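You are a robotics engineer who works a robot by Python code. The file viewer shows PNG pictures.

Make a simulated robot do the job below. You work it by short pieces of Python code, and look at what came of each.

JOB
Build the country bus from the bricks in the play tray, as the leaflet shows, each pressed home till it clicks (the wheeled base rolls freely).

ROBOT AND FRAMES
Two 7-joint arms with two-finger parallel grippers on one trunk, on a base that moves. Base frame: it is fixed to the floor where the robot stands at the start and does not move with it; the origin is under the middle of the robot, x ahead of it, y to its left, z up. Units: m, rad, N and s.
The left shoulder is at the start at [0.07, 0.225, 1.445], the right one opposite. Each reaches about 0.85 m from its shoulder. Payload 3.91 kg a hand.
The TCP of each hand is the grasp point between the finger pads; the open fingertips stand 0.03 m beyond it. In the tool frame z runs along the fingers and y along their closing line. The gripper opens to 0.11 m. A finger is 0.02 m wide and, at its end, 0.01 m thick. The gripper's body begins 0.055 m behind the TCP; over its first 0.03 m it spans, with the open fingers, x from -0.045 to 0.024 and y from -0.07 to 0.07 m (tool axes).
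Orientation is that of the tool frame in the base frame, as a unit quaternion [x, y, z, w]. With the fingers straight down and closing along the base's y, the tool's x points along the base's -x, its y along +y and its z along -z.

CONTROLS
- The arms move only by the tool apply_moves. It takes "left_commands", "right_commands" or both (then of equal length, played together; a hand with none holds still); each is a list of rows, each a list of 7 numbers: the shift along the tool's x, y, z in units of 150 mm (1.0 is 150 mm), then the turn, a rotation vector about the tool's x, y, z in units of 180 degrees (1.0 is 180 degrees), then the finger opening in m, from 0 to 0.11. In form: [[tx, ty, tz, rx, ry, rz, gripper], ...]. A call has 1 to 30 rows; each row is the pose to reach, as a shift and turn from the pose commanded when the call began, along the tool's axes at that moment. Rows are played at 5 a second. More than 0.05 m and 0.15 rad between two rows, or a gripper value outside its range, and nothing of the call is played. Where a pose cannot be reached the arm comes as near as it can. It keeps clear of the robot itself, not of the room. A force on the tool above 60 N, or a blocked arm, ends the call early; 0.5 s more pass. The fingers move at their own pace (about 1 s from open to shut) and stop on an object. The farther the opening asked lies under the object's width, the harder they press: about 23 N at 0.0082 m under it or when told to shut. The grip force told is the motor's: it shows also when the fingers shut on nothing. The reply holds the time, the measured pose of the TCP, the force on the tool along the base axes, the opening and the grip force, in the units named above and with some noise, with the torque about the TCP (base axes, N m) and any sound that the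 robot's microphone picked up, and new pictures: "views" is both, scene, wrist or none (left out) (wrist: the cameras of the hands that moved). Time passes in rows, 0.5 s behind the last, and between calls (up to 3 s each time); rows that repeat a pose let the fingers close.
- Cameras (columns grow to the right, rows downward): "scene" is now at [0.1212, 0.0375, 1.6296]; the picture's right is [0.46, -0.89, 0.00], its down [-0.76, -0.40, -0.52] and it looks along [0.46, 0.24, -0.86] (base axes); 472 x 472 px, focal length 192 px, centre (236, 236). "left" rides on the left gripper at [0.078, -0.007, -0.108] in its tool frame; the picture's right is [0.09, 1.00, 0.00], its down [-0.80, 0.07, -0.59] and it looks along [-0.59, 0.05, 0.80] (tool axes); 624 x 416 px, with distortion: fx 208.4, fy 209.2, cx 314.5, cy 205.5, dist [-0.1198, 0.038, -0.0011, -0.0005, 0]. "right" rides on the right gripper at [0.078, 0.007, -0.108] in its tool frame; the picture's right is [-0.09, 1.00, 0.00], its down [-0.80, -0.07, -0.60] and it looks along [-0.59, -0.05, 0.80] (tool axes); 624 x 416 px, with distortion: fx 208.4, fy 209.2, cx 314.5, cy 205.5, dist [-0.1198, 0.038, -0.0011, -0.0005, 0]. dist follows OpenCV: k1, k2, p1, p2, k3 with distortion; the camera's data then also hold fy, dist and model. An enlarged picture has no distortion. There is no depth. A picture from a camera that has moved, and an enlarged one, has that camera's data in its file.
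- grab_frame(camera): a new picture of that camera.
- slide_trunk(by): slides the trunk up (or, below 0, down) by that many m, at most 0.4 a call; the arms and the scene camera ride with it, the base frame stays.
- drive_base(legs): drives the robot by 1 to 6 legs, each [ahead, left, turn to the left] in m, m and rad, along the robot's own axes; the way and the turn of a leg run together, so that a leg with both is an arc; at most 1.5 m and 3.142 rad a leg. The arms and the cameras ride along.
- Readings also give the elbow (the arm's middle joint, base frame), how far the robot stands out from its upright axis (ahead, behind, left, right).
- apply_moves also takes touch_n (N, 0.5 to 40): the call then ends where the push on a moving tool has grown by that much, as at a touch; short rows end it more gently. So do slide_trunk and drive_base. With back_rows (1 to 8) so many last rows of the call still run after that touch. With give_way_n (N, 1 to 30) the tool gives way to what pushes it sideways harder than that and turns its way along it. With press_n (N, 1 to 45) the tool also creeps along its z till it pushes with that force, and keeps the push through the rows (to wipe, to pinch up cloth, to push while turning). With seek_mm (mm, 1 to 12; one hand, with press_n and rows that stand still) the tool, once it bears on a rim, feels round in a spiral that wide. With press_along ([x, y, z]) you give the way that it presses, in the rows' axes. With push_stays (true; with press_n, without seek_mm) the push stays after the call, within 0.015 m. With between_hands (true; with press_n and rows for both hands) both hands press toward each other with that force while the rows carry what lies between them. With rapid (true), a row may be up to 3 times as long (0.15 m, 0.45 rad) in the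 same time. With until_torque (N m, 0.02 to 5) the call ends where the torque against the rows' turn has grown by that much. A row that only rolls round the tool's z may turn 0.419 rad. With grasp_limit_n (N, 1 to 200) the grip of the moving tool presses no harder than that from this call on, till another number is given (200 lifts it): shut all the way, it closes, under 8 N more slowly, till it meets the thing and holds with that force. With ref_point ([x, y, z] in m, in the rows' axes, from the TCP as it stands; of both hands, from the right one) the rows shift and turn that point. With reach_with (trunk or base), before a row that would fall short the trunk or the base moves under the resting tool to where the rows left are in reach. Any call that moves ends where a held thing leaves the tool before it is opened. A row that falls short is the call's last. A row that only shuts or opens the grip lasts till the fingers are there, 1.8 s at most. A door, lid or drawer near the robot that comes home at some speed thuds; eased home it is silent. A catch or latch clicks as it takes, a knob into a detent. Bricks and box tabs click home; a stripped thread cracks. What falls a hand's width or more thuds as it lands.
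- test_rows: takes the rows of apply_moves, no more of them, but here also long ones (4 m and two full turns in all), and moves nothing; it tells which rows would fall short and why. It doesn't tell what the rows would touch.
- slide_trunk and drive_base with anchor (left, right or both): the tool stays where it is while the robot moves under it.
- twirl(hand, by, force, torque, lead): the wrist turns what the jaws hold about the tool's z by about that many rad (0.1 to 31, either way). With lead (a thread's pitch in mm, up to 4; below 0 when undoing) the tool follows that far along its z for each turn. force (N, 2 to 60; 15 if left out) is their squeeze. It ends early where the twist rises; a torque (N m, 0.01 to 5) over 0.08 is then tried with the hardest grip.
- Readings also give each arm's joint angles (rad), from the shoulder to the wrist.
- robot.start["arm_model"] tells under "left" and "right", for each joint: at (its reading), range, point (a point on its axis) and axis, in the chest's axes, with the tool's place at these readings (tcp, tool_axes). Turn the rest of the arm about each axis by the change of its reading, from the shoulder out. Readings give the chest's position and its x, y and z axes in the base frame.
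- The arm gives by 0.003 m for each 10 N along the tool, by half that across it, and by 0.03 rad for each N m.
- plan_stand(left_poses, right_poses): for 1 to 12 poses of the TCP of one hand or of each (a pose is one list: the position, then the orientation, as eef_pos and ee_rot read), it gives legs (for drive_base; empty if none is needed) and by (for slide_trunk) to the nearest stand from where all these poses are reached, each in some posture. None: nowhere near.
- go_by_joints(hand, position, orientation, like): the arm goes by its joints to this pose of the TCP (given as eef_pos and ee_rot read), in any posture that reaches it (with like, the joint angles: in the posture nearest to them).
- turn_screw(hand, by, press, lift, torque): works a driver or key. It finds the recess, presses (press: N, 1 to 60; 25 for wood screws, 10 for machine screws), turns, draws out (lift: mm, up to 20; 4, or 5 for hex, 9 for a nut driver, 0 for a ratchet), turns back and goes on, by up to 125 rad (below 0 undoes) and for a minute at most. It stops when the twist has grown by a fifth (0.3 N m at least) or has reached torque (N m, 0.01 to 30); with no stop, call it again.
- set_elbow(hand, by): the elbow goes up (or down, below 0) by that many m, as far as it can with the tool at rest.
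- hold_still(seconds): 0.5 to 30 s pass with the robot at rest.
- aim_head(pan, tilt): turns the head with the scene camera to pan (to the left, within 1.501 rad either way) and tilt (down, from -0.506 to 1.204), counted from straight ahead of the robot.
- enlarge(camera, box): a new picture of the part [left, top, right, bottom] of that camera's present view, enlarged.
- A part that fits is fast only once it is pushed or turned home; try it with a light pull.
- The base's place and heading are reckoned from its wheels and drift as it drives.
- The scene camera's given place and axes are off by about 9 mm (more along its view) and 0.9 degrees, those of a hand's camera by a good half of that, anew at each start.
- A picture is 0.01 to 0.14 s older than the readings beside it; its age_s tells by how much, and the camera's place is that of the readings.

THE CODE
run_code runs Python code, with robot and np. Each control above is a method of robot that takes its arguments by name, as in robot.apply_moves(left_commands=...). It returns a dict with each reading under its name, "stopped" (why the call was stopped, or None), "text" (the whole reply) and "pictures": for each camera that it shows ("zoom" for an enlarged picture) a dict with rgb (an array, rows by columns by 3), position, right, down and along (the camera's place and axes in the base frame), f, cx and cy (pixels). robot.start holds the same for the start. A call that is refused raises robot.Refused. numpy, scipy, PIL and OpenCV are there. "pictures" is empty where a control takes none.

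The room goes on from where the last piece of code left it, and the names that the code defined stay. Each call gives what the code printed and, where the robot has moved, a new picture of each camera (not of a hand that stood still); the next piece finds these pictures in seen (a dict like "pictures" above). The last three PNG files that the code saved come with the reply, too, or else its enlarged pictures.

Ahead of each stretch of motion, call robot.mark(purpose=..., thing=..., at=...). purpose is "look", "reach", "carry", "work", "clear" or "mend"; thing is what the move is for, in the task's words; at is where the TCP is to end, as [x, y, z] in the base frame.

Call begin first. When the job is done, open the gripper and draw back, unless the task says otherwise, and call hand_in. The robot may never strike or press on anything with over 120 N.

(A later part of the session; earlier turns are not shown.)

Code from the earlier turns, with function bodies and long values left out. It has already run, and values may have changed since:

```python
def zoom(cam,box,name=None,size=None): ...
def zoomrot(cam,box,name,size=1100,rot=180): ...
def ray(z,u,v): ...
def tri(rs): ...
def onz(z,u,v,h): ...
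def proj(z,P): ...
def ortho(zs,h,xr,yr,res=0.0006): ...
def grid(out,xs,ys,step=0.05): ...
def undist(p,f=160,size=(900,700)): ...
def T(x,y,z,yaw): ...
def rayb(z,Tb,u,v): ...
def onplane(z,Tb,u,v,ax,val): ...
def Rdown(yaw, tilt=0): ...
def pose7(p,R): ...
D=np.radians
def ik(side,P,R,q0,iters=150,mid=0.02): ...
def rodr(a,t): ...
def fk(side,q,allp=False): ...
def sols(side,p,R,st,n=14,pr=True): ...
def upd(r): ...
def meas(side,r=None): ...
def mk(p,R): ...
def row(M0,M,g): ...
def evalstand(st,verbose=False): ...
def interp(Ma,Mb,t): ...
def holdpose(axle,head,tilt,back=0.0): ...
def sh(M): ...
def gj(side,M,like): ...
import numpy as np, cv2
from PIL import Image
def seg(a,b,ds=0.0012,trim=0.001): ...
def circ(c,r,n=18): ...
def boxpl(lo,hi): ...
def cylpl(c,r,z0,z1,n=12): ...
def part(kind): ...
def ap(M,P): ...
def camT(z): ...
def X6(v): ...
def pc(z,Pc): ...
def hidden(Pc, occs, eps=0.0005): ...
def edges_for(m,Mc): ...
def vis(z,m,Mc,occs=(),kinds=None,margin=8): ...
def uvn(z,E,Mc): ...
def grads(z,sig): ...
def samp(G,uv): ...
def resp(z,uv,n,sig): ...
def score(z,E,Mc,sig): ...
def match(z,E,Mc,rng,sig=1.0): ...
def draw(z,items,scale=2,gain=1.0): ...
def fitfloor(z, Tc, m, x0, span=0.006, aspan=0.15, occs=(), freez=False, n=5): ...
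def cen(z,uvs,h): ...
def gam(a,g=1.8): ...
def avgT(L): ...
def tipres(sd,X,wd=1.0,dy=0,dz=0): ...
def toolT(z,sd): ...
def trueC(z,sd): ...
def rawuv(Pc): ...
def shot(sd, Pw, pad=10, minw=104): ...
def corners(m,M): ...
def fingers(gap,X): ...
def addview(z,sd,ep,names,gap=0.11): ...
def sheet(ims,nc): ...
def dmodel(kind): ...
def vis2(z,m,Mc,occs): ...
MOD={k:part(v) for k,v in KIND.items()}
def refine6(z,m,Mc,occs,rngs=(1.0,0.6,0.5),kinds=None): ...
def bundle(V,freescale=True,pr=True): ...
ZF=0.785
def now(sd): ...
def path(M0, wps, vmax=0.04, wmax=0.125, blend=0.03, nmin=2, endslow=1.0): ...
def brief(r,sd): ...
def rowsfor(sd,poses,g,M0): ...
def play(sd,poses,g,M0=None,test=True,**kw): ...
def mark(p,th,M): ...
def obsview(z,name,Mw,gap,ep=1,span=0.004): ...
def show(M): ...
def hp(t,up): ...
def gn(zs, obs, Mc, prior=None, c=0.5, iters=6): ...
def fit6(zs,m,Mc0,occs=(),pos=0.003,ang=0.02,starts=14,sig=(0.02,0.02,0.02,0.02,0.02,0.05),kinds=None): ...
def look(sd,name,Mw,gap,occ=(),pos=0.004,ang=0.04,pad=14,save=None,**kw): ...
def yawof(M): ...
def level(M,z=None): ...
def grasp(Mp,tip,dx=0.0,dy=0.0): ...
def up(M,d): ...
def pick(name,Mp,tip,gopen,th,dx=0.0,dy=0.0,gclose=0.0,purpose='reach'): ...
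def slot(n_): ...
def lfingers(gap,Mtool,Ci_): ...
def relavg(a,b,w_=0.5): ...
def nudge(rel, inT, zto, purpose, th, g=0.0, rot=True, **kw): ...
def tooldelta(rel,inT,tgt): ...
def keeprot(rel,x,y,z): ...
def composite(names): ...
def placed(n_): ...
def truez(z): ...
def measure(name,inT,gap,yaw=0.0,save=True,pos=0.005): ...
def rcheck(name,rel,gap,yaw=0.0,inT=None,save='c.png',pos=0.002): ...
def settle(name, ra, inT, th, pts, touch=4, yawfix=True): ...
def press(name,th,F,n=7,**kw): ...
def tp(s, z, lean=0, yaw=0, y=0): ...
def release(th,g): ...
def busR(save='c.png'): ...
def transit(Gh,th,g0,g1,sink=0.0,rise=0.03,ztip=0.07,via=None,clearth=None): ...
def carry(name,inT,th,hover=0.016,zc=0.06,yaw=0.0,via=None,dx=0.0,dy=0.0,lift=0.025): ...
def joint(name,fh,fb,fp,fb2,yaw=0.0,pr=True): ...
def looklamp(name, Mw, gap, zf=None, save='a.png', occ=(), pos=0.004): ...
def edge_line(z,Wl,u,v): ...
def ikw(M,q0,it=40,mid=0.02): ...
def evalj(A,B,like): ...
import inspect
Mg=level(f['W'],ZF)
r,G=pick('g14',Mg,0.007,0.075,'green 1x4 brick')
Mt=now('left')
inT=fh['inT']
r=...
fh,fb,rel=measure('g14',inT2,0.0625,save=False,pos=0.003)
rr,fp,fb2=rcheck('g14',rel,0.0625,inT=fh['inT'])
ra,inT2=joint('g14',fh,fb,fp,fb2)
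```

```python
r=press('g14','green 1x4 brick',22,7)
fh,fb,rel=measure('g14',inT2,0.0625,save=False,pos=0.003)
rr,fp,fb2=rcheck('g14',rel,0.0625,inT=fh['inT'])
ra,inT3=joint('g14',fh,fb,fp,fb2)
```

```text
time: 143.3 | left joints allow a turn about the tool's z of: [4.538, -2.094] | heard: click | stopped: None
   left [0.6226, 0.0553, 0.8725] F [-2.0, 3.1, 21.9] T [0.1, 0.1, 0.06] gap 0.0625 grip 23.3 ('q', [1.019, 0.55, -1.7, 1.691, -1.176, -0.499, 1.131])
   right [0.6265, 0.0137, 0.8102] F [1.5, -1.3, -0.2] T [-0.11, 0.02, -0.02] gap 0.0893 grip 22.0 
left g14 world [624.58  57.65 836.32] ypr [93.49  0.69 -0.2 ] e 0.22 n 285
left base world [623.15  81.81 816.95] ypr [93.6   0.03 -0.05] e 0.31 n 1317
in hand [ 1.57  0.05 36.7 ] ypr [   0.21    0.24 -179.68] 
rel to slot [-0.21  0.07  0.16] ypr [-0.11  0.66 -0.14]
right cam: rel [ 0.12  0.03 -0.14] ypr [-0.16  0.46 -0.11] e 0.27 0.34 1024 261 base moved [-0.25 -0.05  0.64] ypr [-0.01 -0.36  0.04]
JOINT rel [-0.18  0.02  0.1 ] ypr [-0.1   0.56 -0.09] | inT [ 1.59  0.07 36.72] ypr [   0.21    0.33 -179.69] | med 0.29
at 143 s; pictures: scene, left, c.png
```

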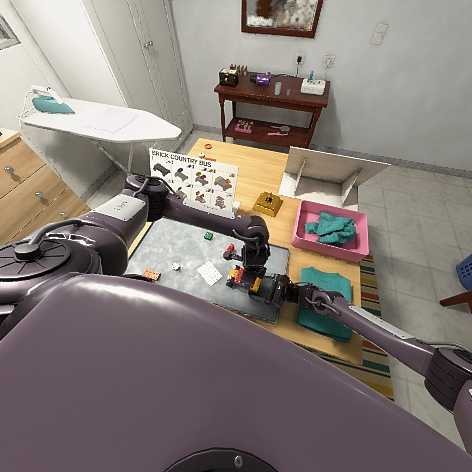

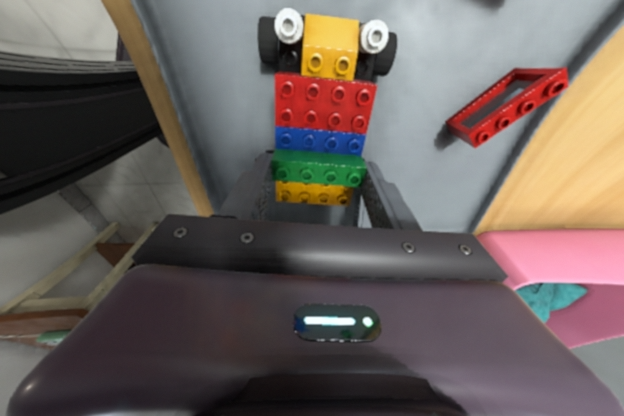

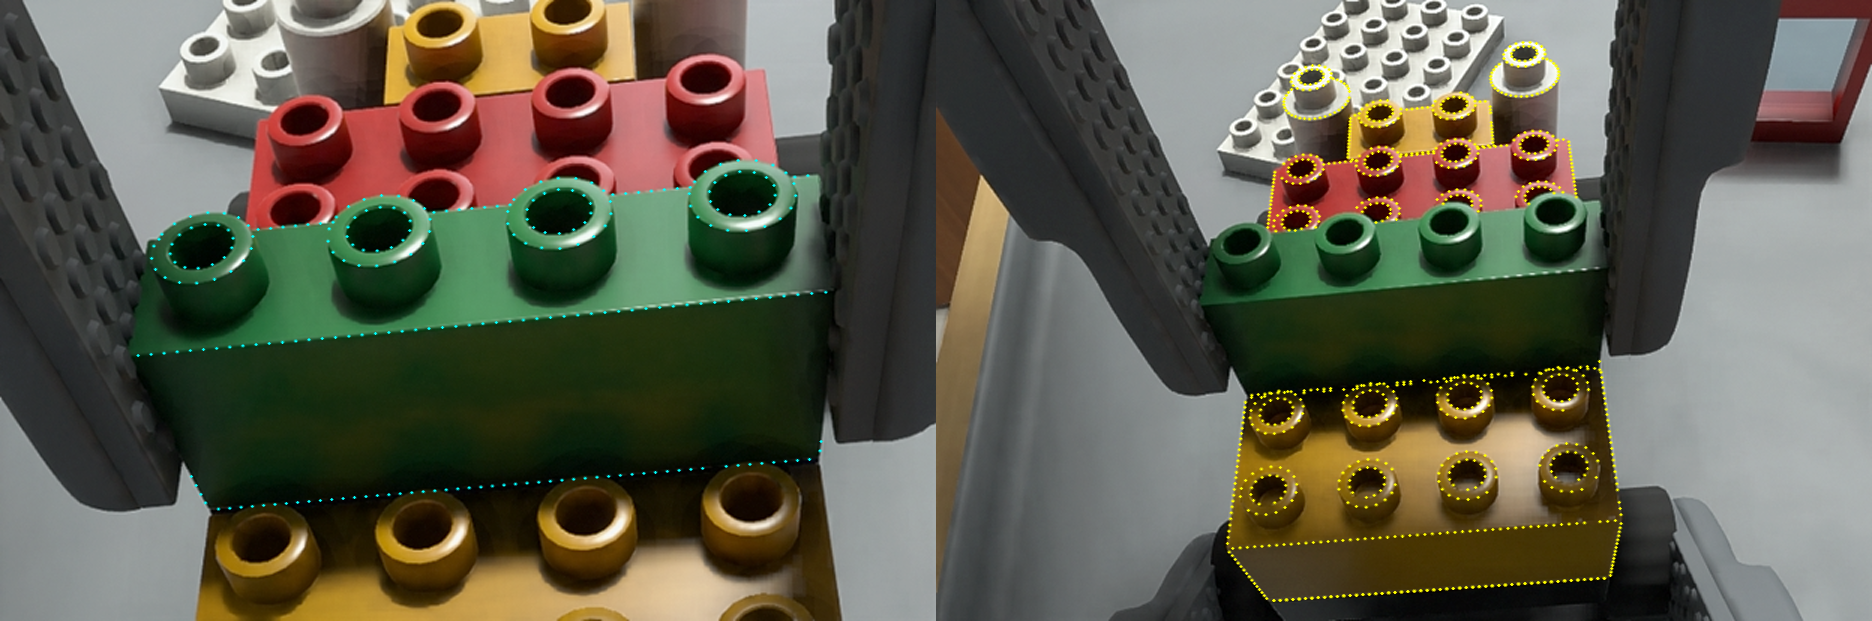

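```python
placed('g14');TB=level(fb['W'],0.8165)
Mw1=T(0.711,0.203,ZF,D(82.6));Mw2=T(0.766,0.118,ZF,D(144))
f2=look('left','w2',Mw2,0.0625,pos=0.004,ang=0.04,save='a.png')
z=shot('right',corners(MOD['w1'],Mw1),14);Image.fromarray(z['rgb']).resize((1248,832),Image.LANCZOS).save('b.png')
z=shot('right',corners(MOD['w2'],Mw2),14);Image.fromarray(z['rgb']).resize((1248,832),Image.LANCZOS).save('c.png')
```

```text
left w2 world [766.84 115.66 785.61] ypr [143.73   0.46  -0.18] e 0.22 n 387
at 143 s; pictures: a.png, b.png, c.png
```

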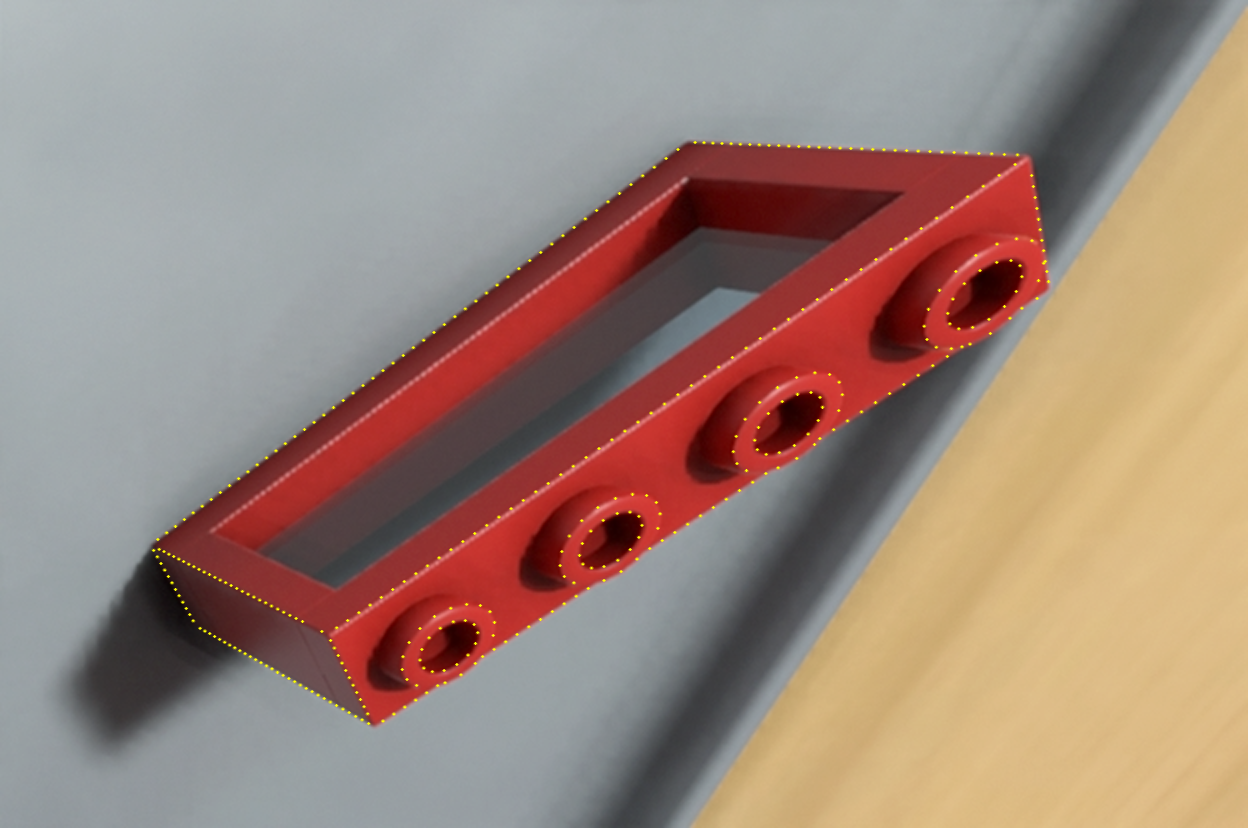

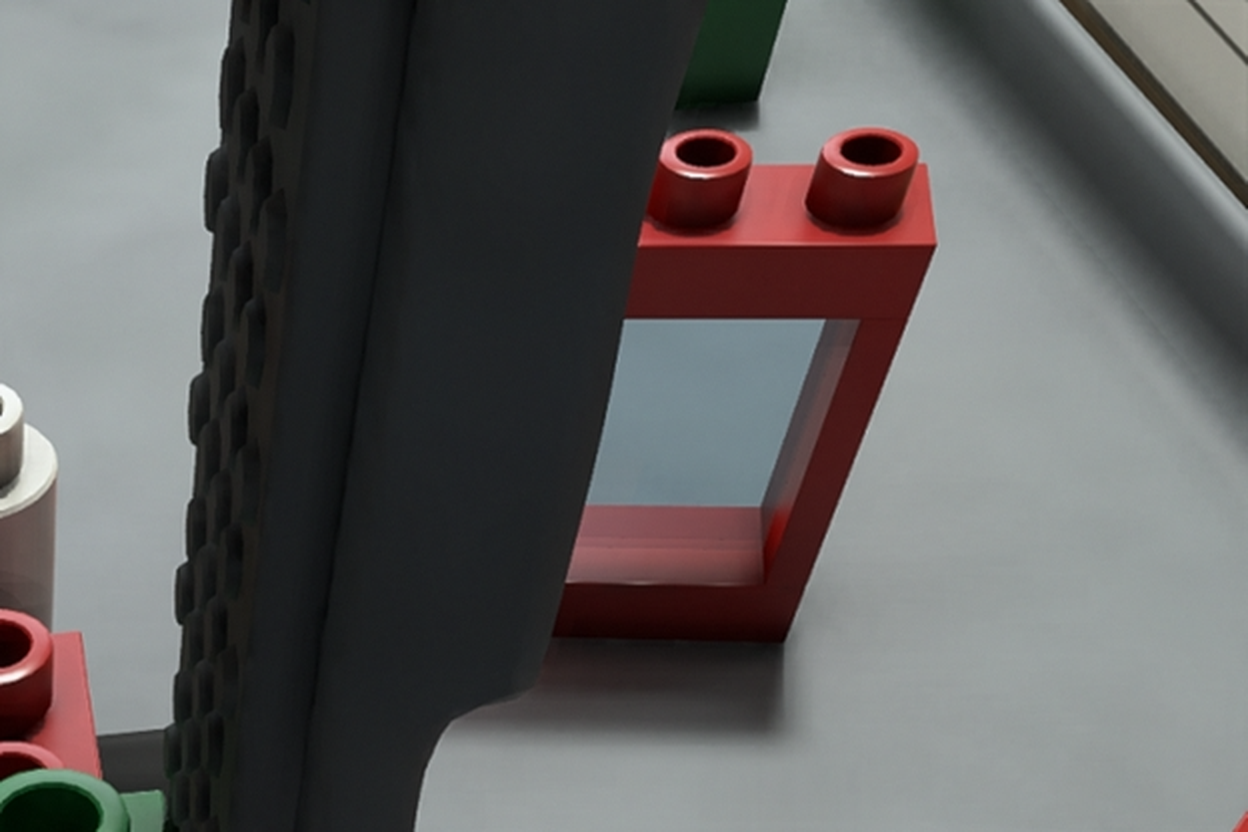

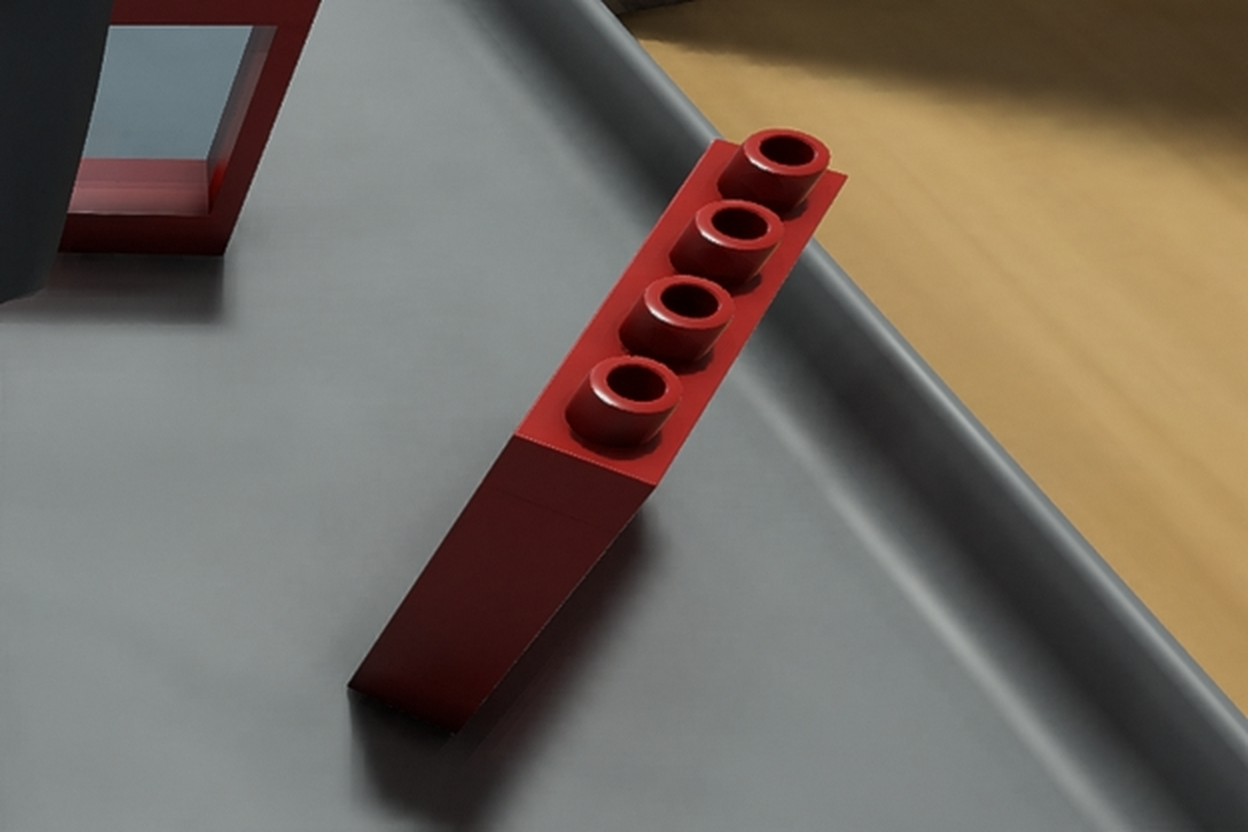

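```python
Mw2=level(f2['W'],ZF)
z=zoom('scene',[225,225,315,315],'a.png',1100)
p=robot.grab_frame(camera='right')['pictures']['right'];Image.fromarray(p['rgb']).resize((1248,832),Image.LANCZOS).save('b.png')
print(ap(np.linalg.inv(TB),np.array([p['position']])))
```

```text
[[-0.1227 -0.0069  0.1165]]
at 143 s; pictures: a.png, b.png
```

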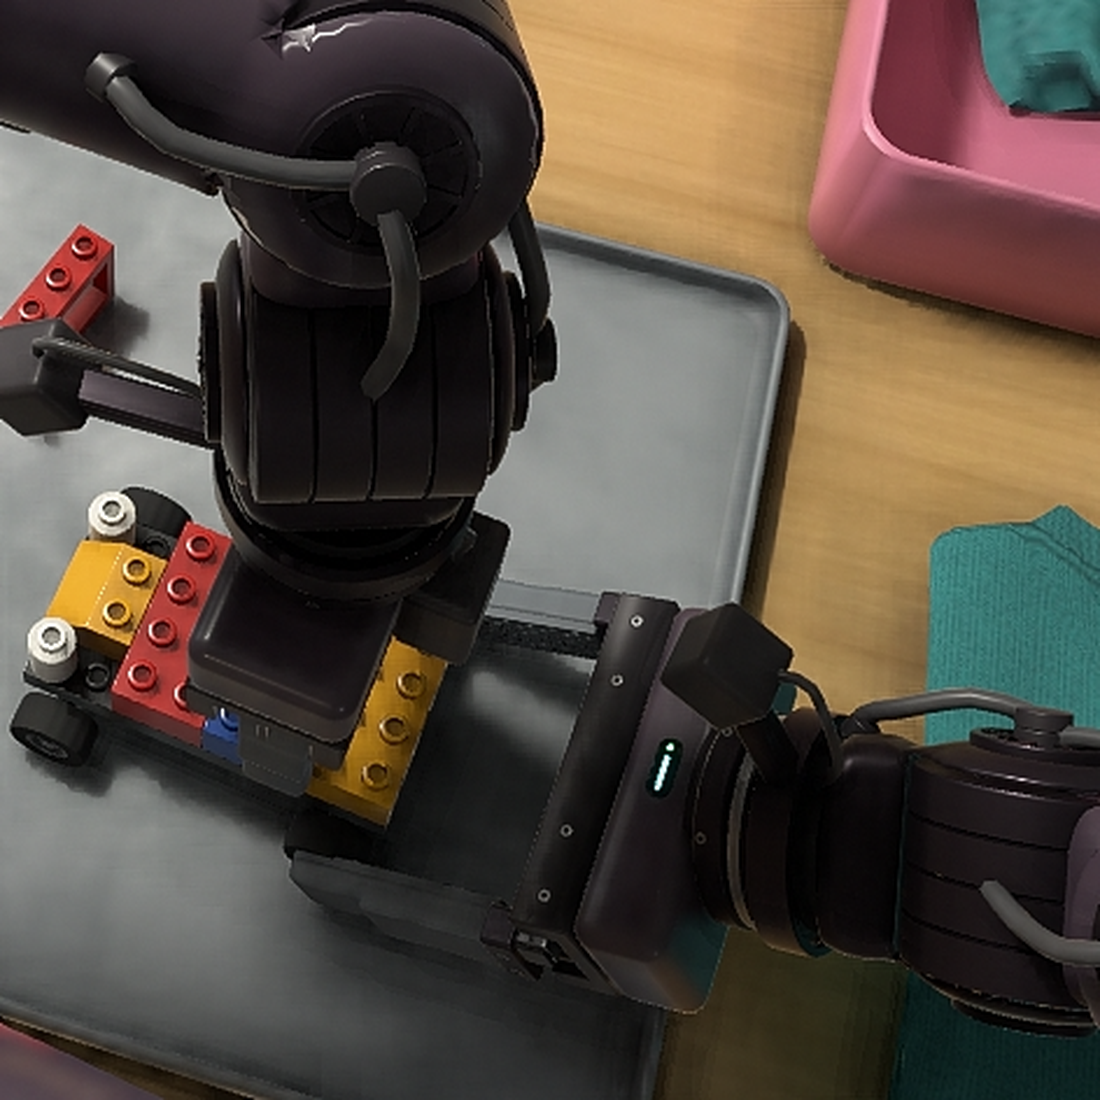

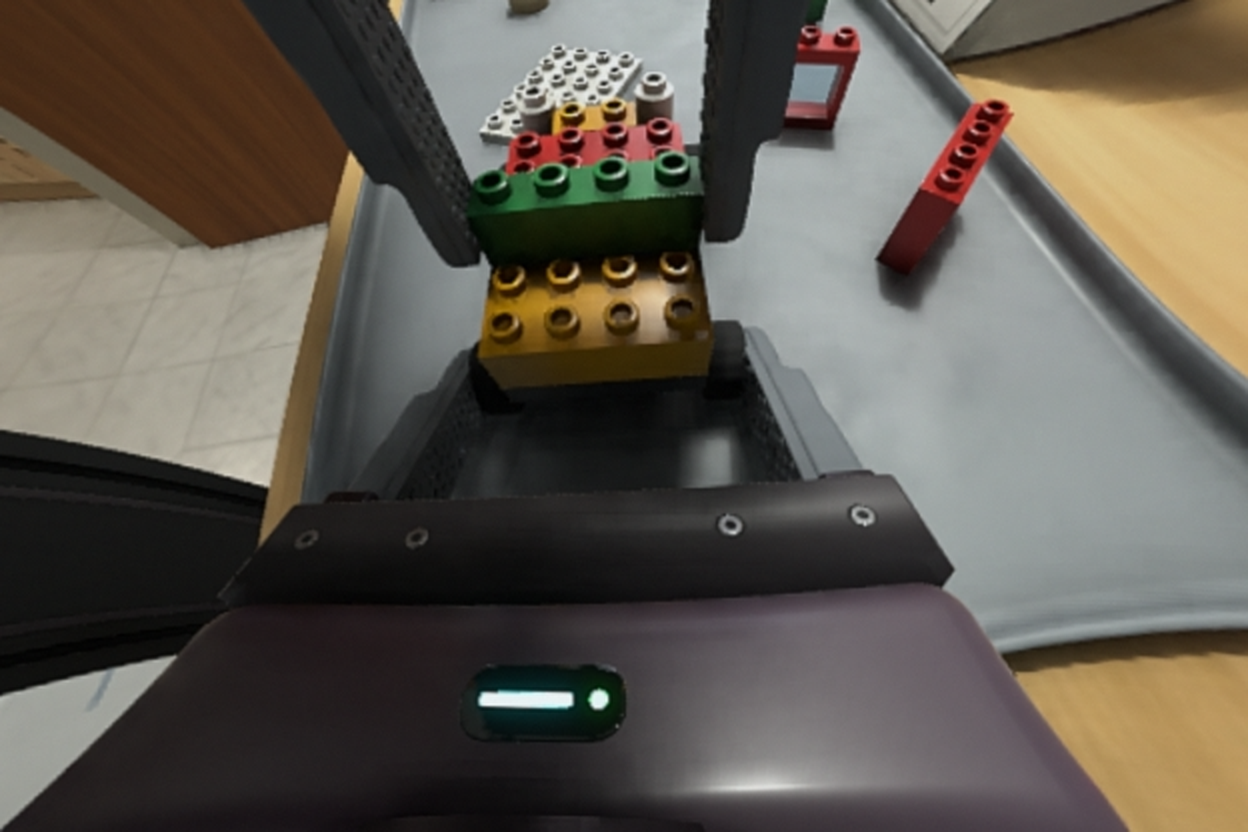

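```python
r=release('green 1x4 brick',0.072)
Gh=grasp(Mw2,0.05)
r=transit(Gh,'first red window',0.072,0.076,sink=0.007,rise=0.032)
if r and not r['stopped']:
    f=look('left','w2',Mw2,0.076,pos=0.004,ang=0.03,save='a.png')
    busR()
```

```text
time: 145.1 | left joints allow a turn about the tool's z of: [4.538, -1.92] | stopped: None
   left [0.6235, 0.0558, 0.8737] F [-0.3, 0.0, -0.4] T [0.01, -0.02, 0.01] gap 0.0718 grip 0.0 ('q', [1.021, 0.553, -1.696, 1.7, -1.178, -0.504, 1.136])
   right [0.627, 0.0139, 0.8121] F [0.7, -0.6, -0.8] T [-0.06, -0.02, 0.01] gap 0.0893 grip 21.3 
time: 147.7 | left joints allow a turn about the tool's z of: [5.061, -1.571] | stopped: None
   left [0.764, 0.1166, 0.8623] F [0.5, 0.3, 0.0] T [0.01, 0.0, 0.05] gap 0.0756 grip 0.0 ('q', [1.079, 0.461, -1.602, 1.161, -1.162, -0.29, 1.587])
   right [0.627, 0.0138, 0.812] F [0.0, -0.1, 0.3] T [-0.01, 0.01, 0.06] gap 0.0893 grip 21.6 
left w2 world [766.49 116.41 784.38] ypr [143.84   0.04  -0.05] e 0.21 n 369
bus from right: e 0.27 1291 moved [-0.17 -0.03  0.29] ypr [-0.    0.12  0.06]
at 148 s; pictures: scene, left, a.png, c.png
```

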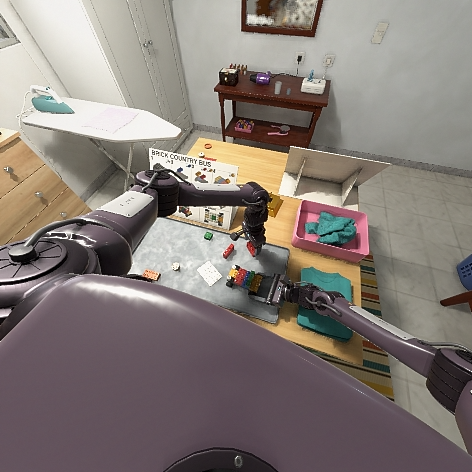

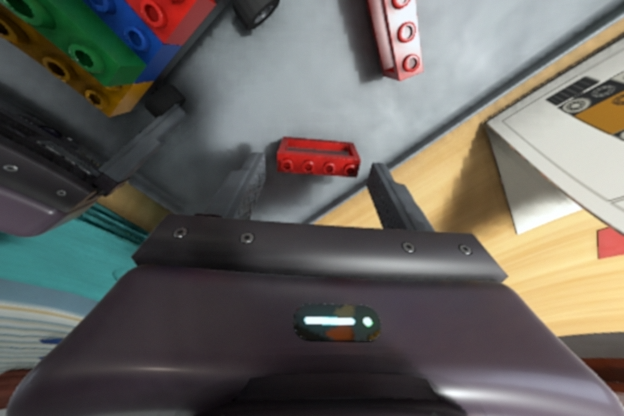

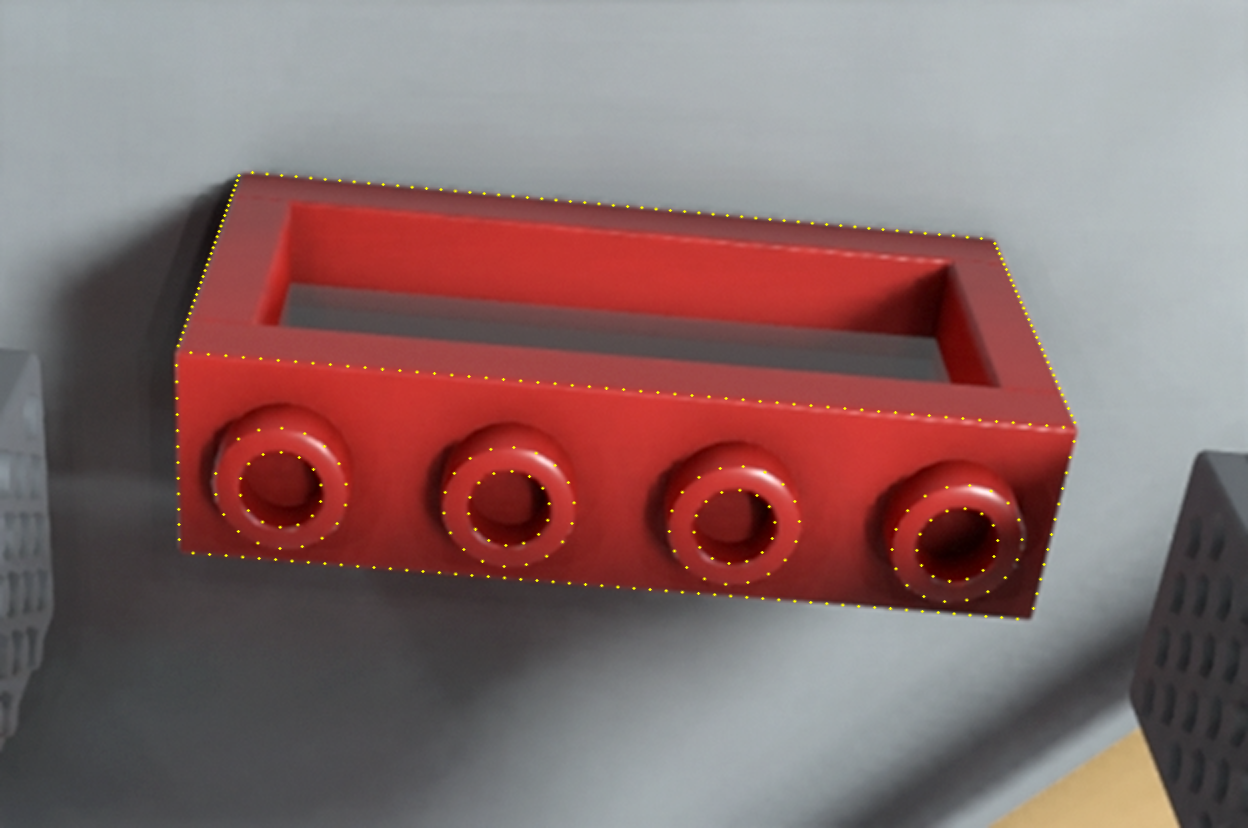

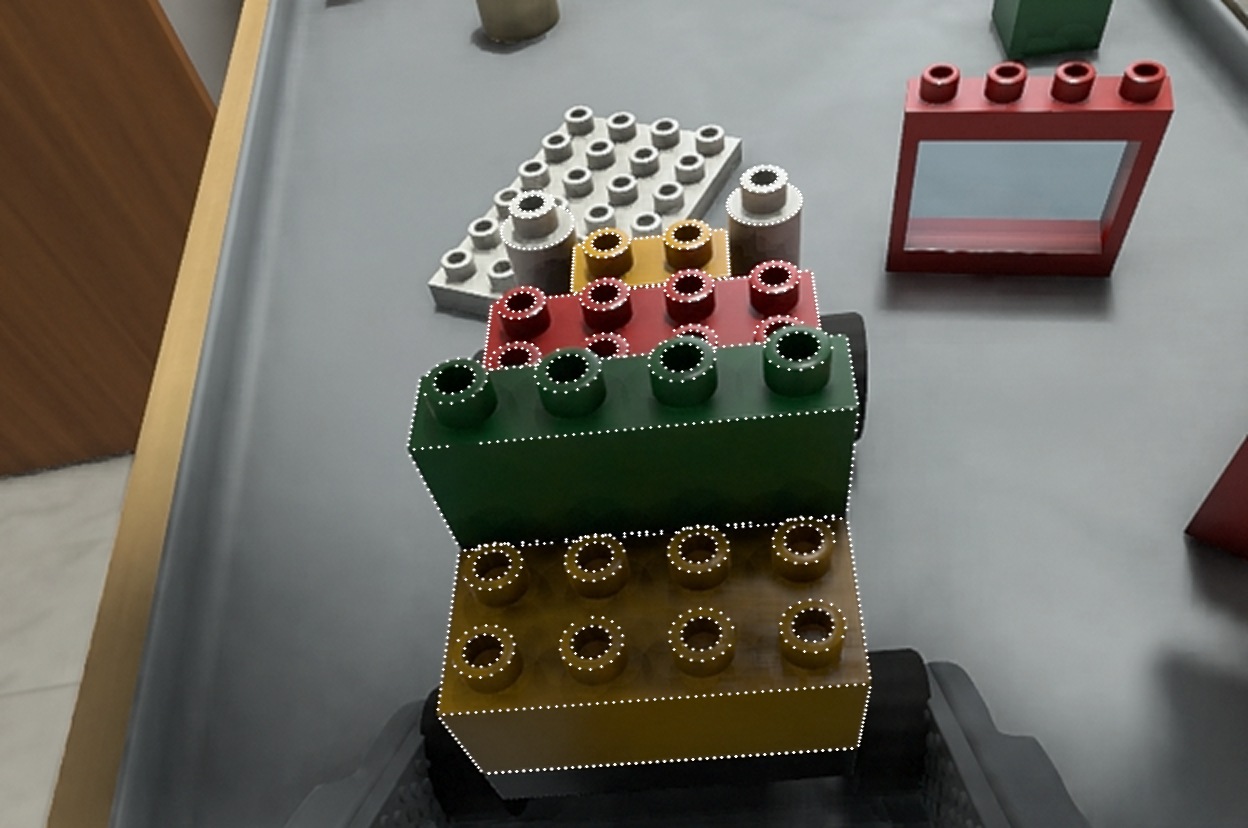

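```python
Mw2=level(f['W'],ZF)
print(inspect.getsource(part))
p=robot.grab_frame(camera='left')['pictures']['left']
z=zoom('left',[190,0,330,140]);z['sd']='left'
Tc=trueC(z,'left')
im=Image.fromarray(z['rgb']);print(im.size)
z2=zoom('left',[100,0,310,140]);Tc2=trueC(z2,'left')
from PIL import ImageDraw
im=Image.fromarray(z2['rgb']).resize((1248,832),Image.LANCZOS);d=ImageDraw.Draw(im)
for s_ in (-0.052,-0.048,0.048,0.052):
  for y_ in (-0.032,-0.0455):
    uv=pc(z2,ap(np.linalg.inv(Tc2)@TB,np.array([[s_,y_,-0.018]])))[0]*2
    d.ellipse([uv[0]-3,uv[1]-3,uv[0]+3,uv[1]+3],fill=(255,255,0) if abs(s_)<0.05 else (0,255,255))
im.save('a.png')
```

```text
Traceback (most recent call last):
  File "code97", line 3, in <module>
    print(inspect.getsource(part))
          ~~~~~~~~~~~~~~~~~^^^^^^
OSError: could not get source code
at 148 s; pictures: none, as the robot has not moved
```

```python
from PIL import ImageDraw
z2=zoom('left',[110,0,320,140]);z2['sd']='left';Tc2=trueC(z2,'left');print(z2['rgb'].shape)
k=1248/z2['rgb'].shape[1]
im=Image.fromarray(z2['rgb']).resize((1248,832),Image.LANCZOS);d=ImageDraw.Draw(im)
for s_ in (-0.056,-0.048,0.048,0.056):
  for y_ in (-0.032,-0.0455):
    uv=pc(z2,ap(np.linalg.inv(Tc2)@TB,np.array([[s_,y_,-0.018]])))[0]*k
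    d.ellipse([uv[0]-3,uv[1]-3,uv[0]+3,uv[1]+3],fill=(255,255,0) if abs(s_)<0.05 else (0,255,255))
im.save('a.png')
z3=zoom('left',[290,90,500,230]);z3['sd']='left';Tc3=trueC(z3,'left')
im=Image.fromarray(z3['rgb']).resize((1248,832),Image.LANCZOS);d=ImageDraw.Draw(im)
for zz,c in((0.013,(255,255,0)),):
  P=np.array([[a,b,zz] for a in(-0.01,0.01) for b in(-0.038,-0.049)])
  for uv in pc(z3,ap(np.linalg.inv(Tc3)@Mw2,P))*k: d.ellipse([uv[0]-4,uv[1]-4,uv[0]+4,uv[1]+4],fill=c)
im.save('b.png')
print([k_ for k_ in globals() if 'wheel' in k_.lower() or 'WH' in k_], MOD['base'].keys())
```

```text
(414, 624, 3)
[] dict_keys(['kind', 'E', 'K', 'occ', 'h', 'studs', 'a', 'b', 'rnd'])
at 148 s; pictures: a.png, b.png
```

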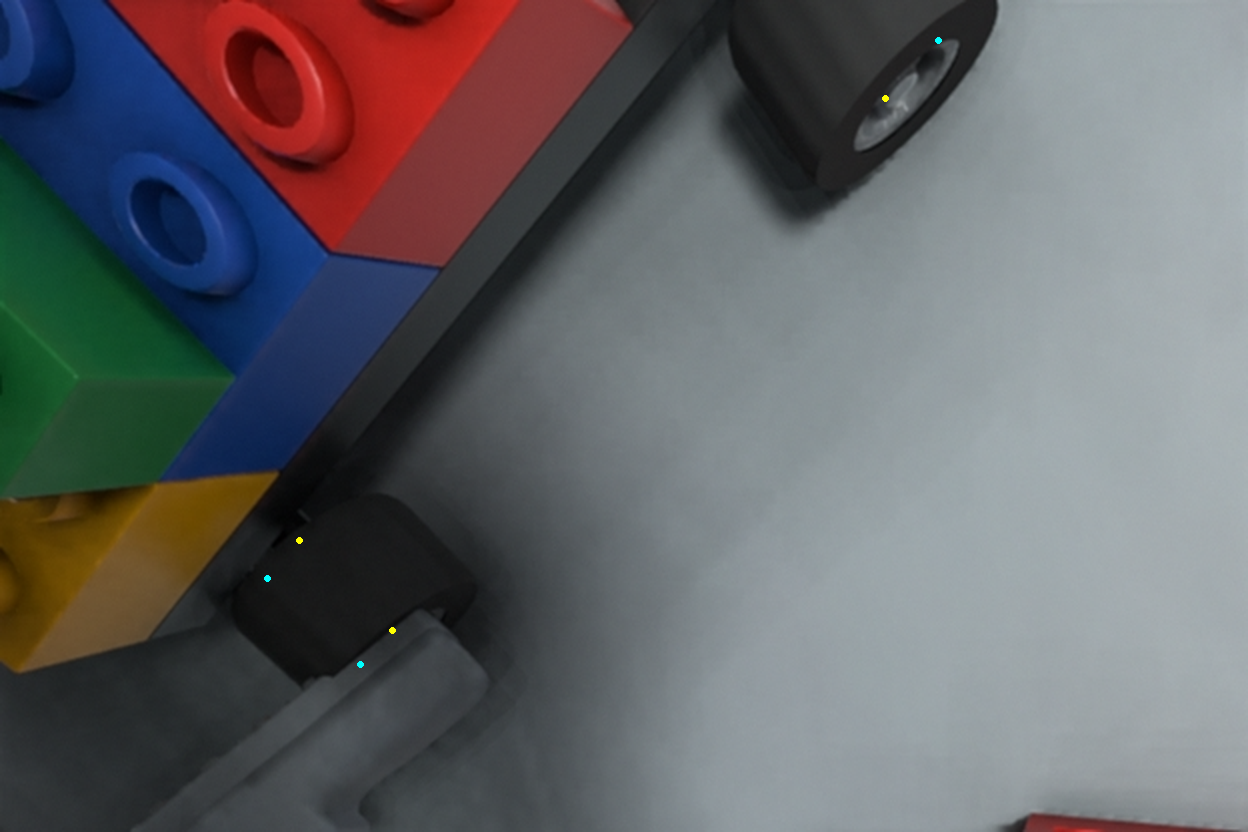

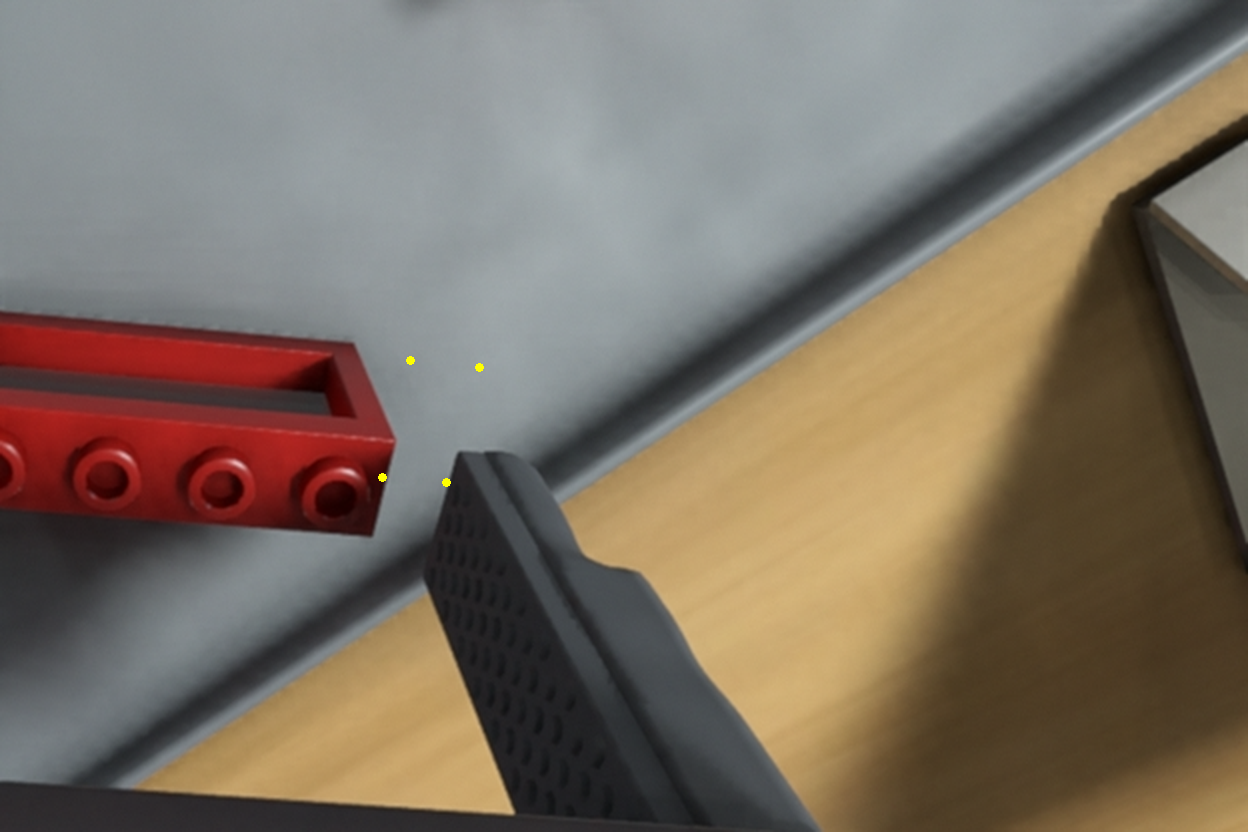

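```python
r,G=pick('w2',Mw2,0.010,0.075,'first red window')
Mt=now('left');print(show(Mt),show(G))
fh=look('left','w2',Mw2,0.062,pos=0.002,ang=0.02,save='a.png');inT=fh['inT'];print(show(inT))
```

```text
time: 150.1 | left joints allow a turn about the tool's z of: [5.061, -4.014] | stopped: None
   left [0.7673, 0.1177, 0.8256] F [-0.7, 0.1, 0.0] T [0.0, 0.0, -0.01] gap 0.0756 grip 0.0 ('q', [1.03, 0.396, -1.627, 1.019, -1.082, -0.272, 1.51])
   right [0.627, 0.0138, 0.8119] F [-0.5, 0.9, 0.7] T [0.01, -0.02, 0.02] gap 0.0893 grip 21.9 
time: 151.3 | left joints allow a turn about the tool's z of: [5.061, -4.014] | stopped: None
   left [0.7678, 0.1175, 0.8259] F [-0.8, -0.4, 2.4] T [-0.03, 0.03, -0.01] gap 0.0631 grip 23.4 ('q', [1.031, 0.391, -1.625, 1.011, -1.089, -0.265, 1.499])
   right [0.627, 0.0137, 0.812] F [0.2, -0.8, 0.7] T [-0.01, -0.06, 0.02] gap 0.0893 grip 22.2 
[768.39 117.51 825.78] ypr [ 143.45   -0.28 -179.74] [766.49 116.41 825.  ] ypr [ 143.84    0.   -180.  ]
left w2 world [768.5  117.68 784.71] ypr [143.39  -0.21  -0.11] e 0.2 n 285
[-0.19  0.4  41.07] ypr [  0.05  -0.07 179.63]
at 151 s; pictures: scene, left, a.png
```

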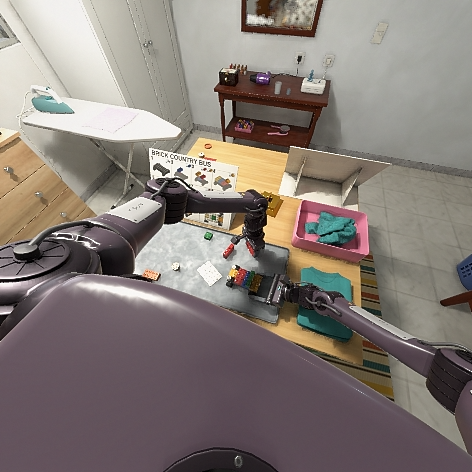

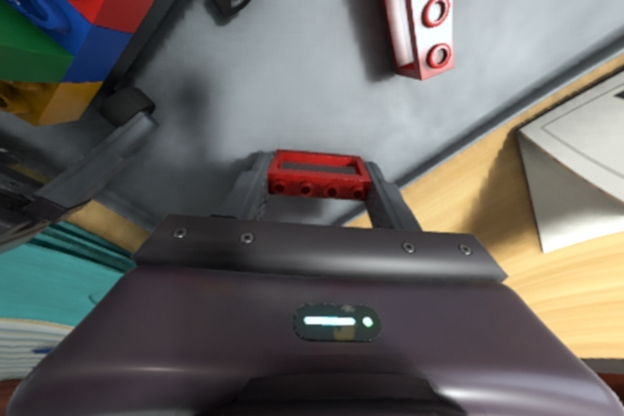

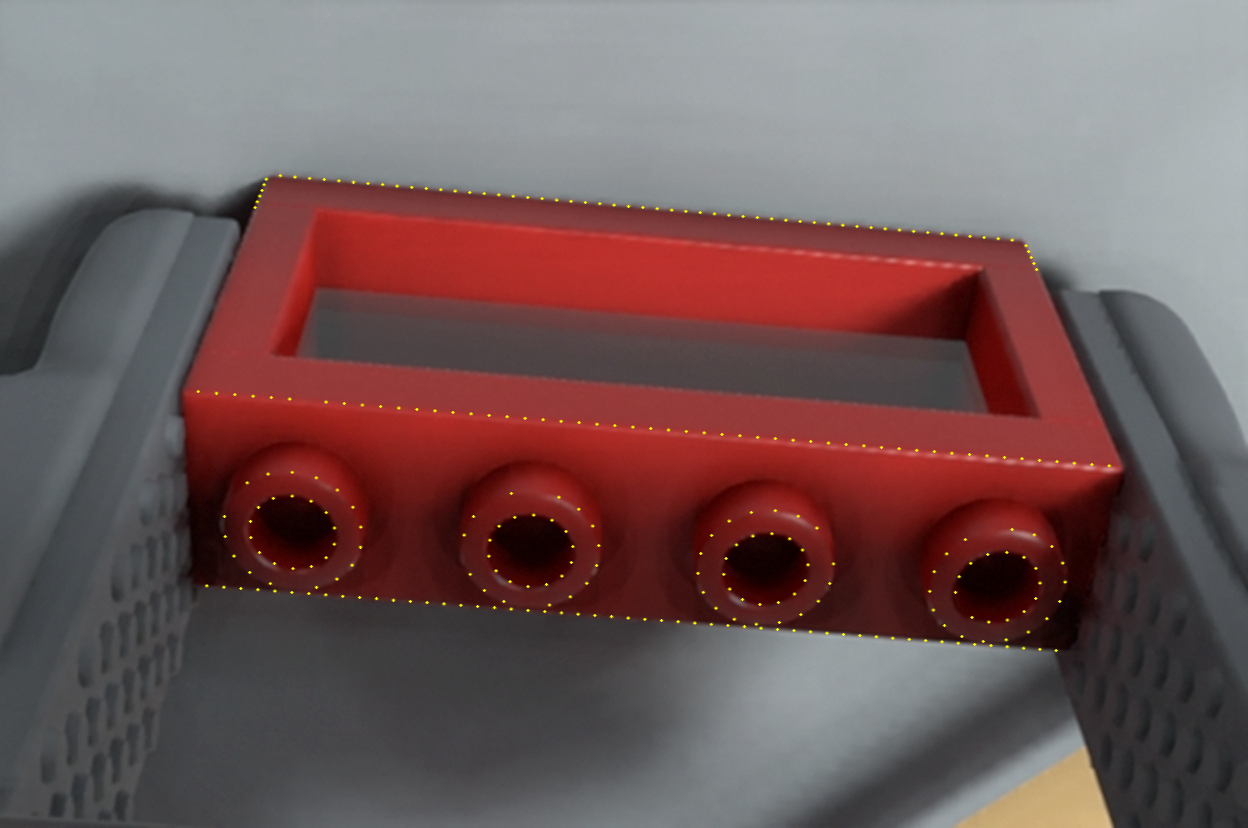

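```python
r,Gt=carry('w1',inT,'first red window',hover=0.017,zc=0.096,lift=0.055,dx=0.001)
if r and not r['stopped']:
    fh,fb,rel=measure('w1',inT,0.063)
    rr,fp,fb2=rcheck('w1',rel,0.063,inT=fh['inT'])
    ra,inT2=joint('w1',fh,fb,fp,fb2)
    z=zoom('scene',[235,235,305,305],'a.png',900)
```

```text
time: 154.3 | left joints allow a turn about the tool's z of: [4.712, -1.745] | stopped: None
   left [0.625, 0.0267, 0.8917] F [0.5, 0.8, 0.1] T [0.02, -0.02, -0.02] gap 0.0631 grip 23.0 ('q', [1.187, 0.422, -1.848, 1.696, -1.178, -0.386, 1.309])
   right [0.627, 0.0136, 0.812] F [0.5, -0.6, -0.8] T [-0.04, -0.08, -0.02] gap 0.0893 grip 21.3 
left w1 world [627.24  26.22 850.7 ] ypr [93.85  0.12 -0.51] e 0.21 n 278
left base world [623.83  81.86 816.61] ypr [93.58  0.47  0.05] e 0.35 n 1205
in hand [-0.21  0.49 41.03] ypr [ -0.12  -0.16 179.34] 
rel to slot [-0.02  0.1  14.43] ypr [ 0.27 -0.35 -0.56]
right cam: rel [ 0.25 -0.   14.51] ypr [ 0.17 -0.19 -0.27] e 0.26 0.31 353 292 base moved [-0.11  0.04  0.19] ypr [-0.04  0.16  0.02]
JOINT rel [ 0.07  0.09 14.74] ypr [ 0.22 -0.13 -0.43] | inT [-0.19  0.49 40.99] ypr [ -0.09  -0.16 179.34] | med 0.33
at 154 s; pictures: scene, left, b.png, c.png, a.png
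```

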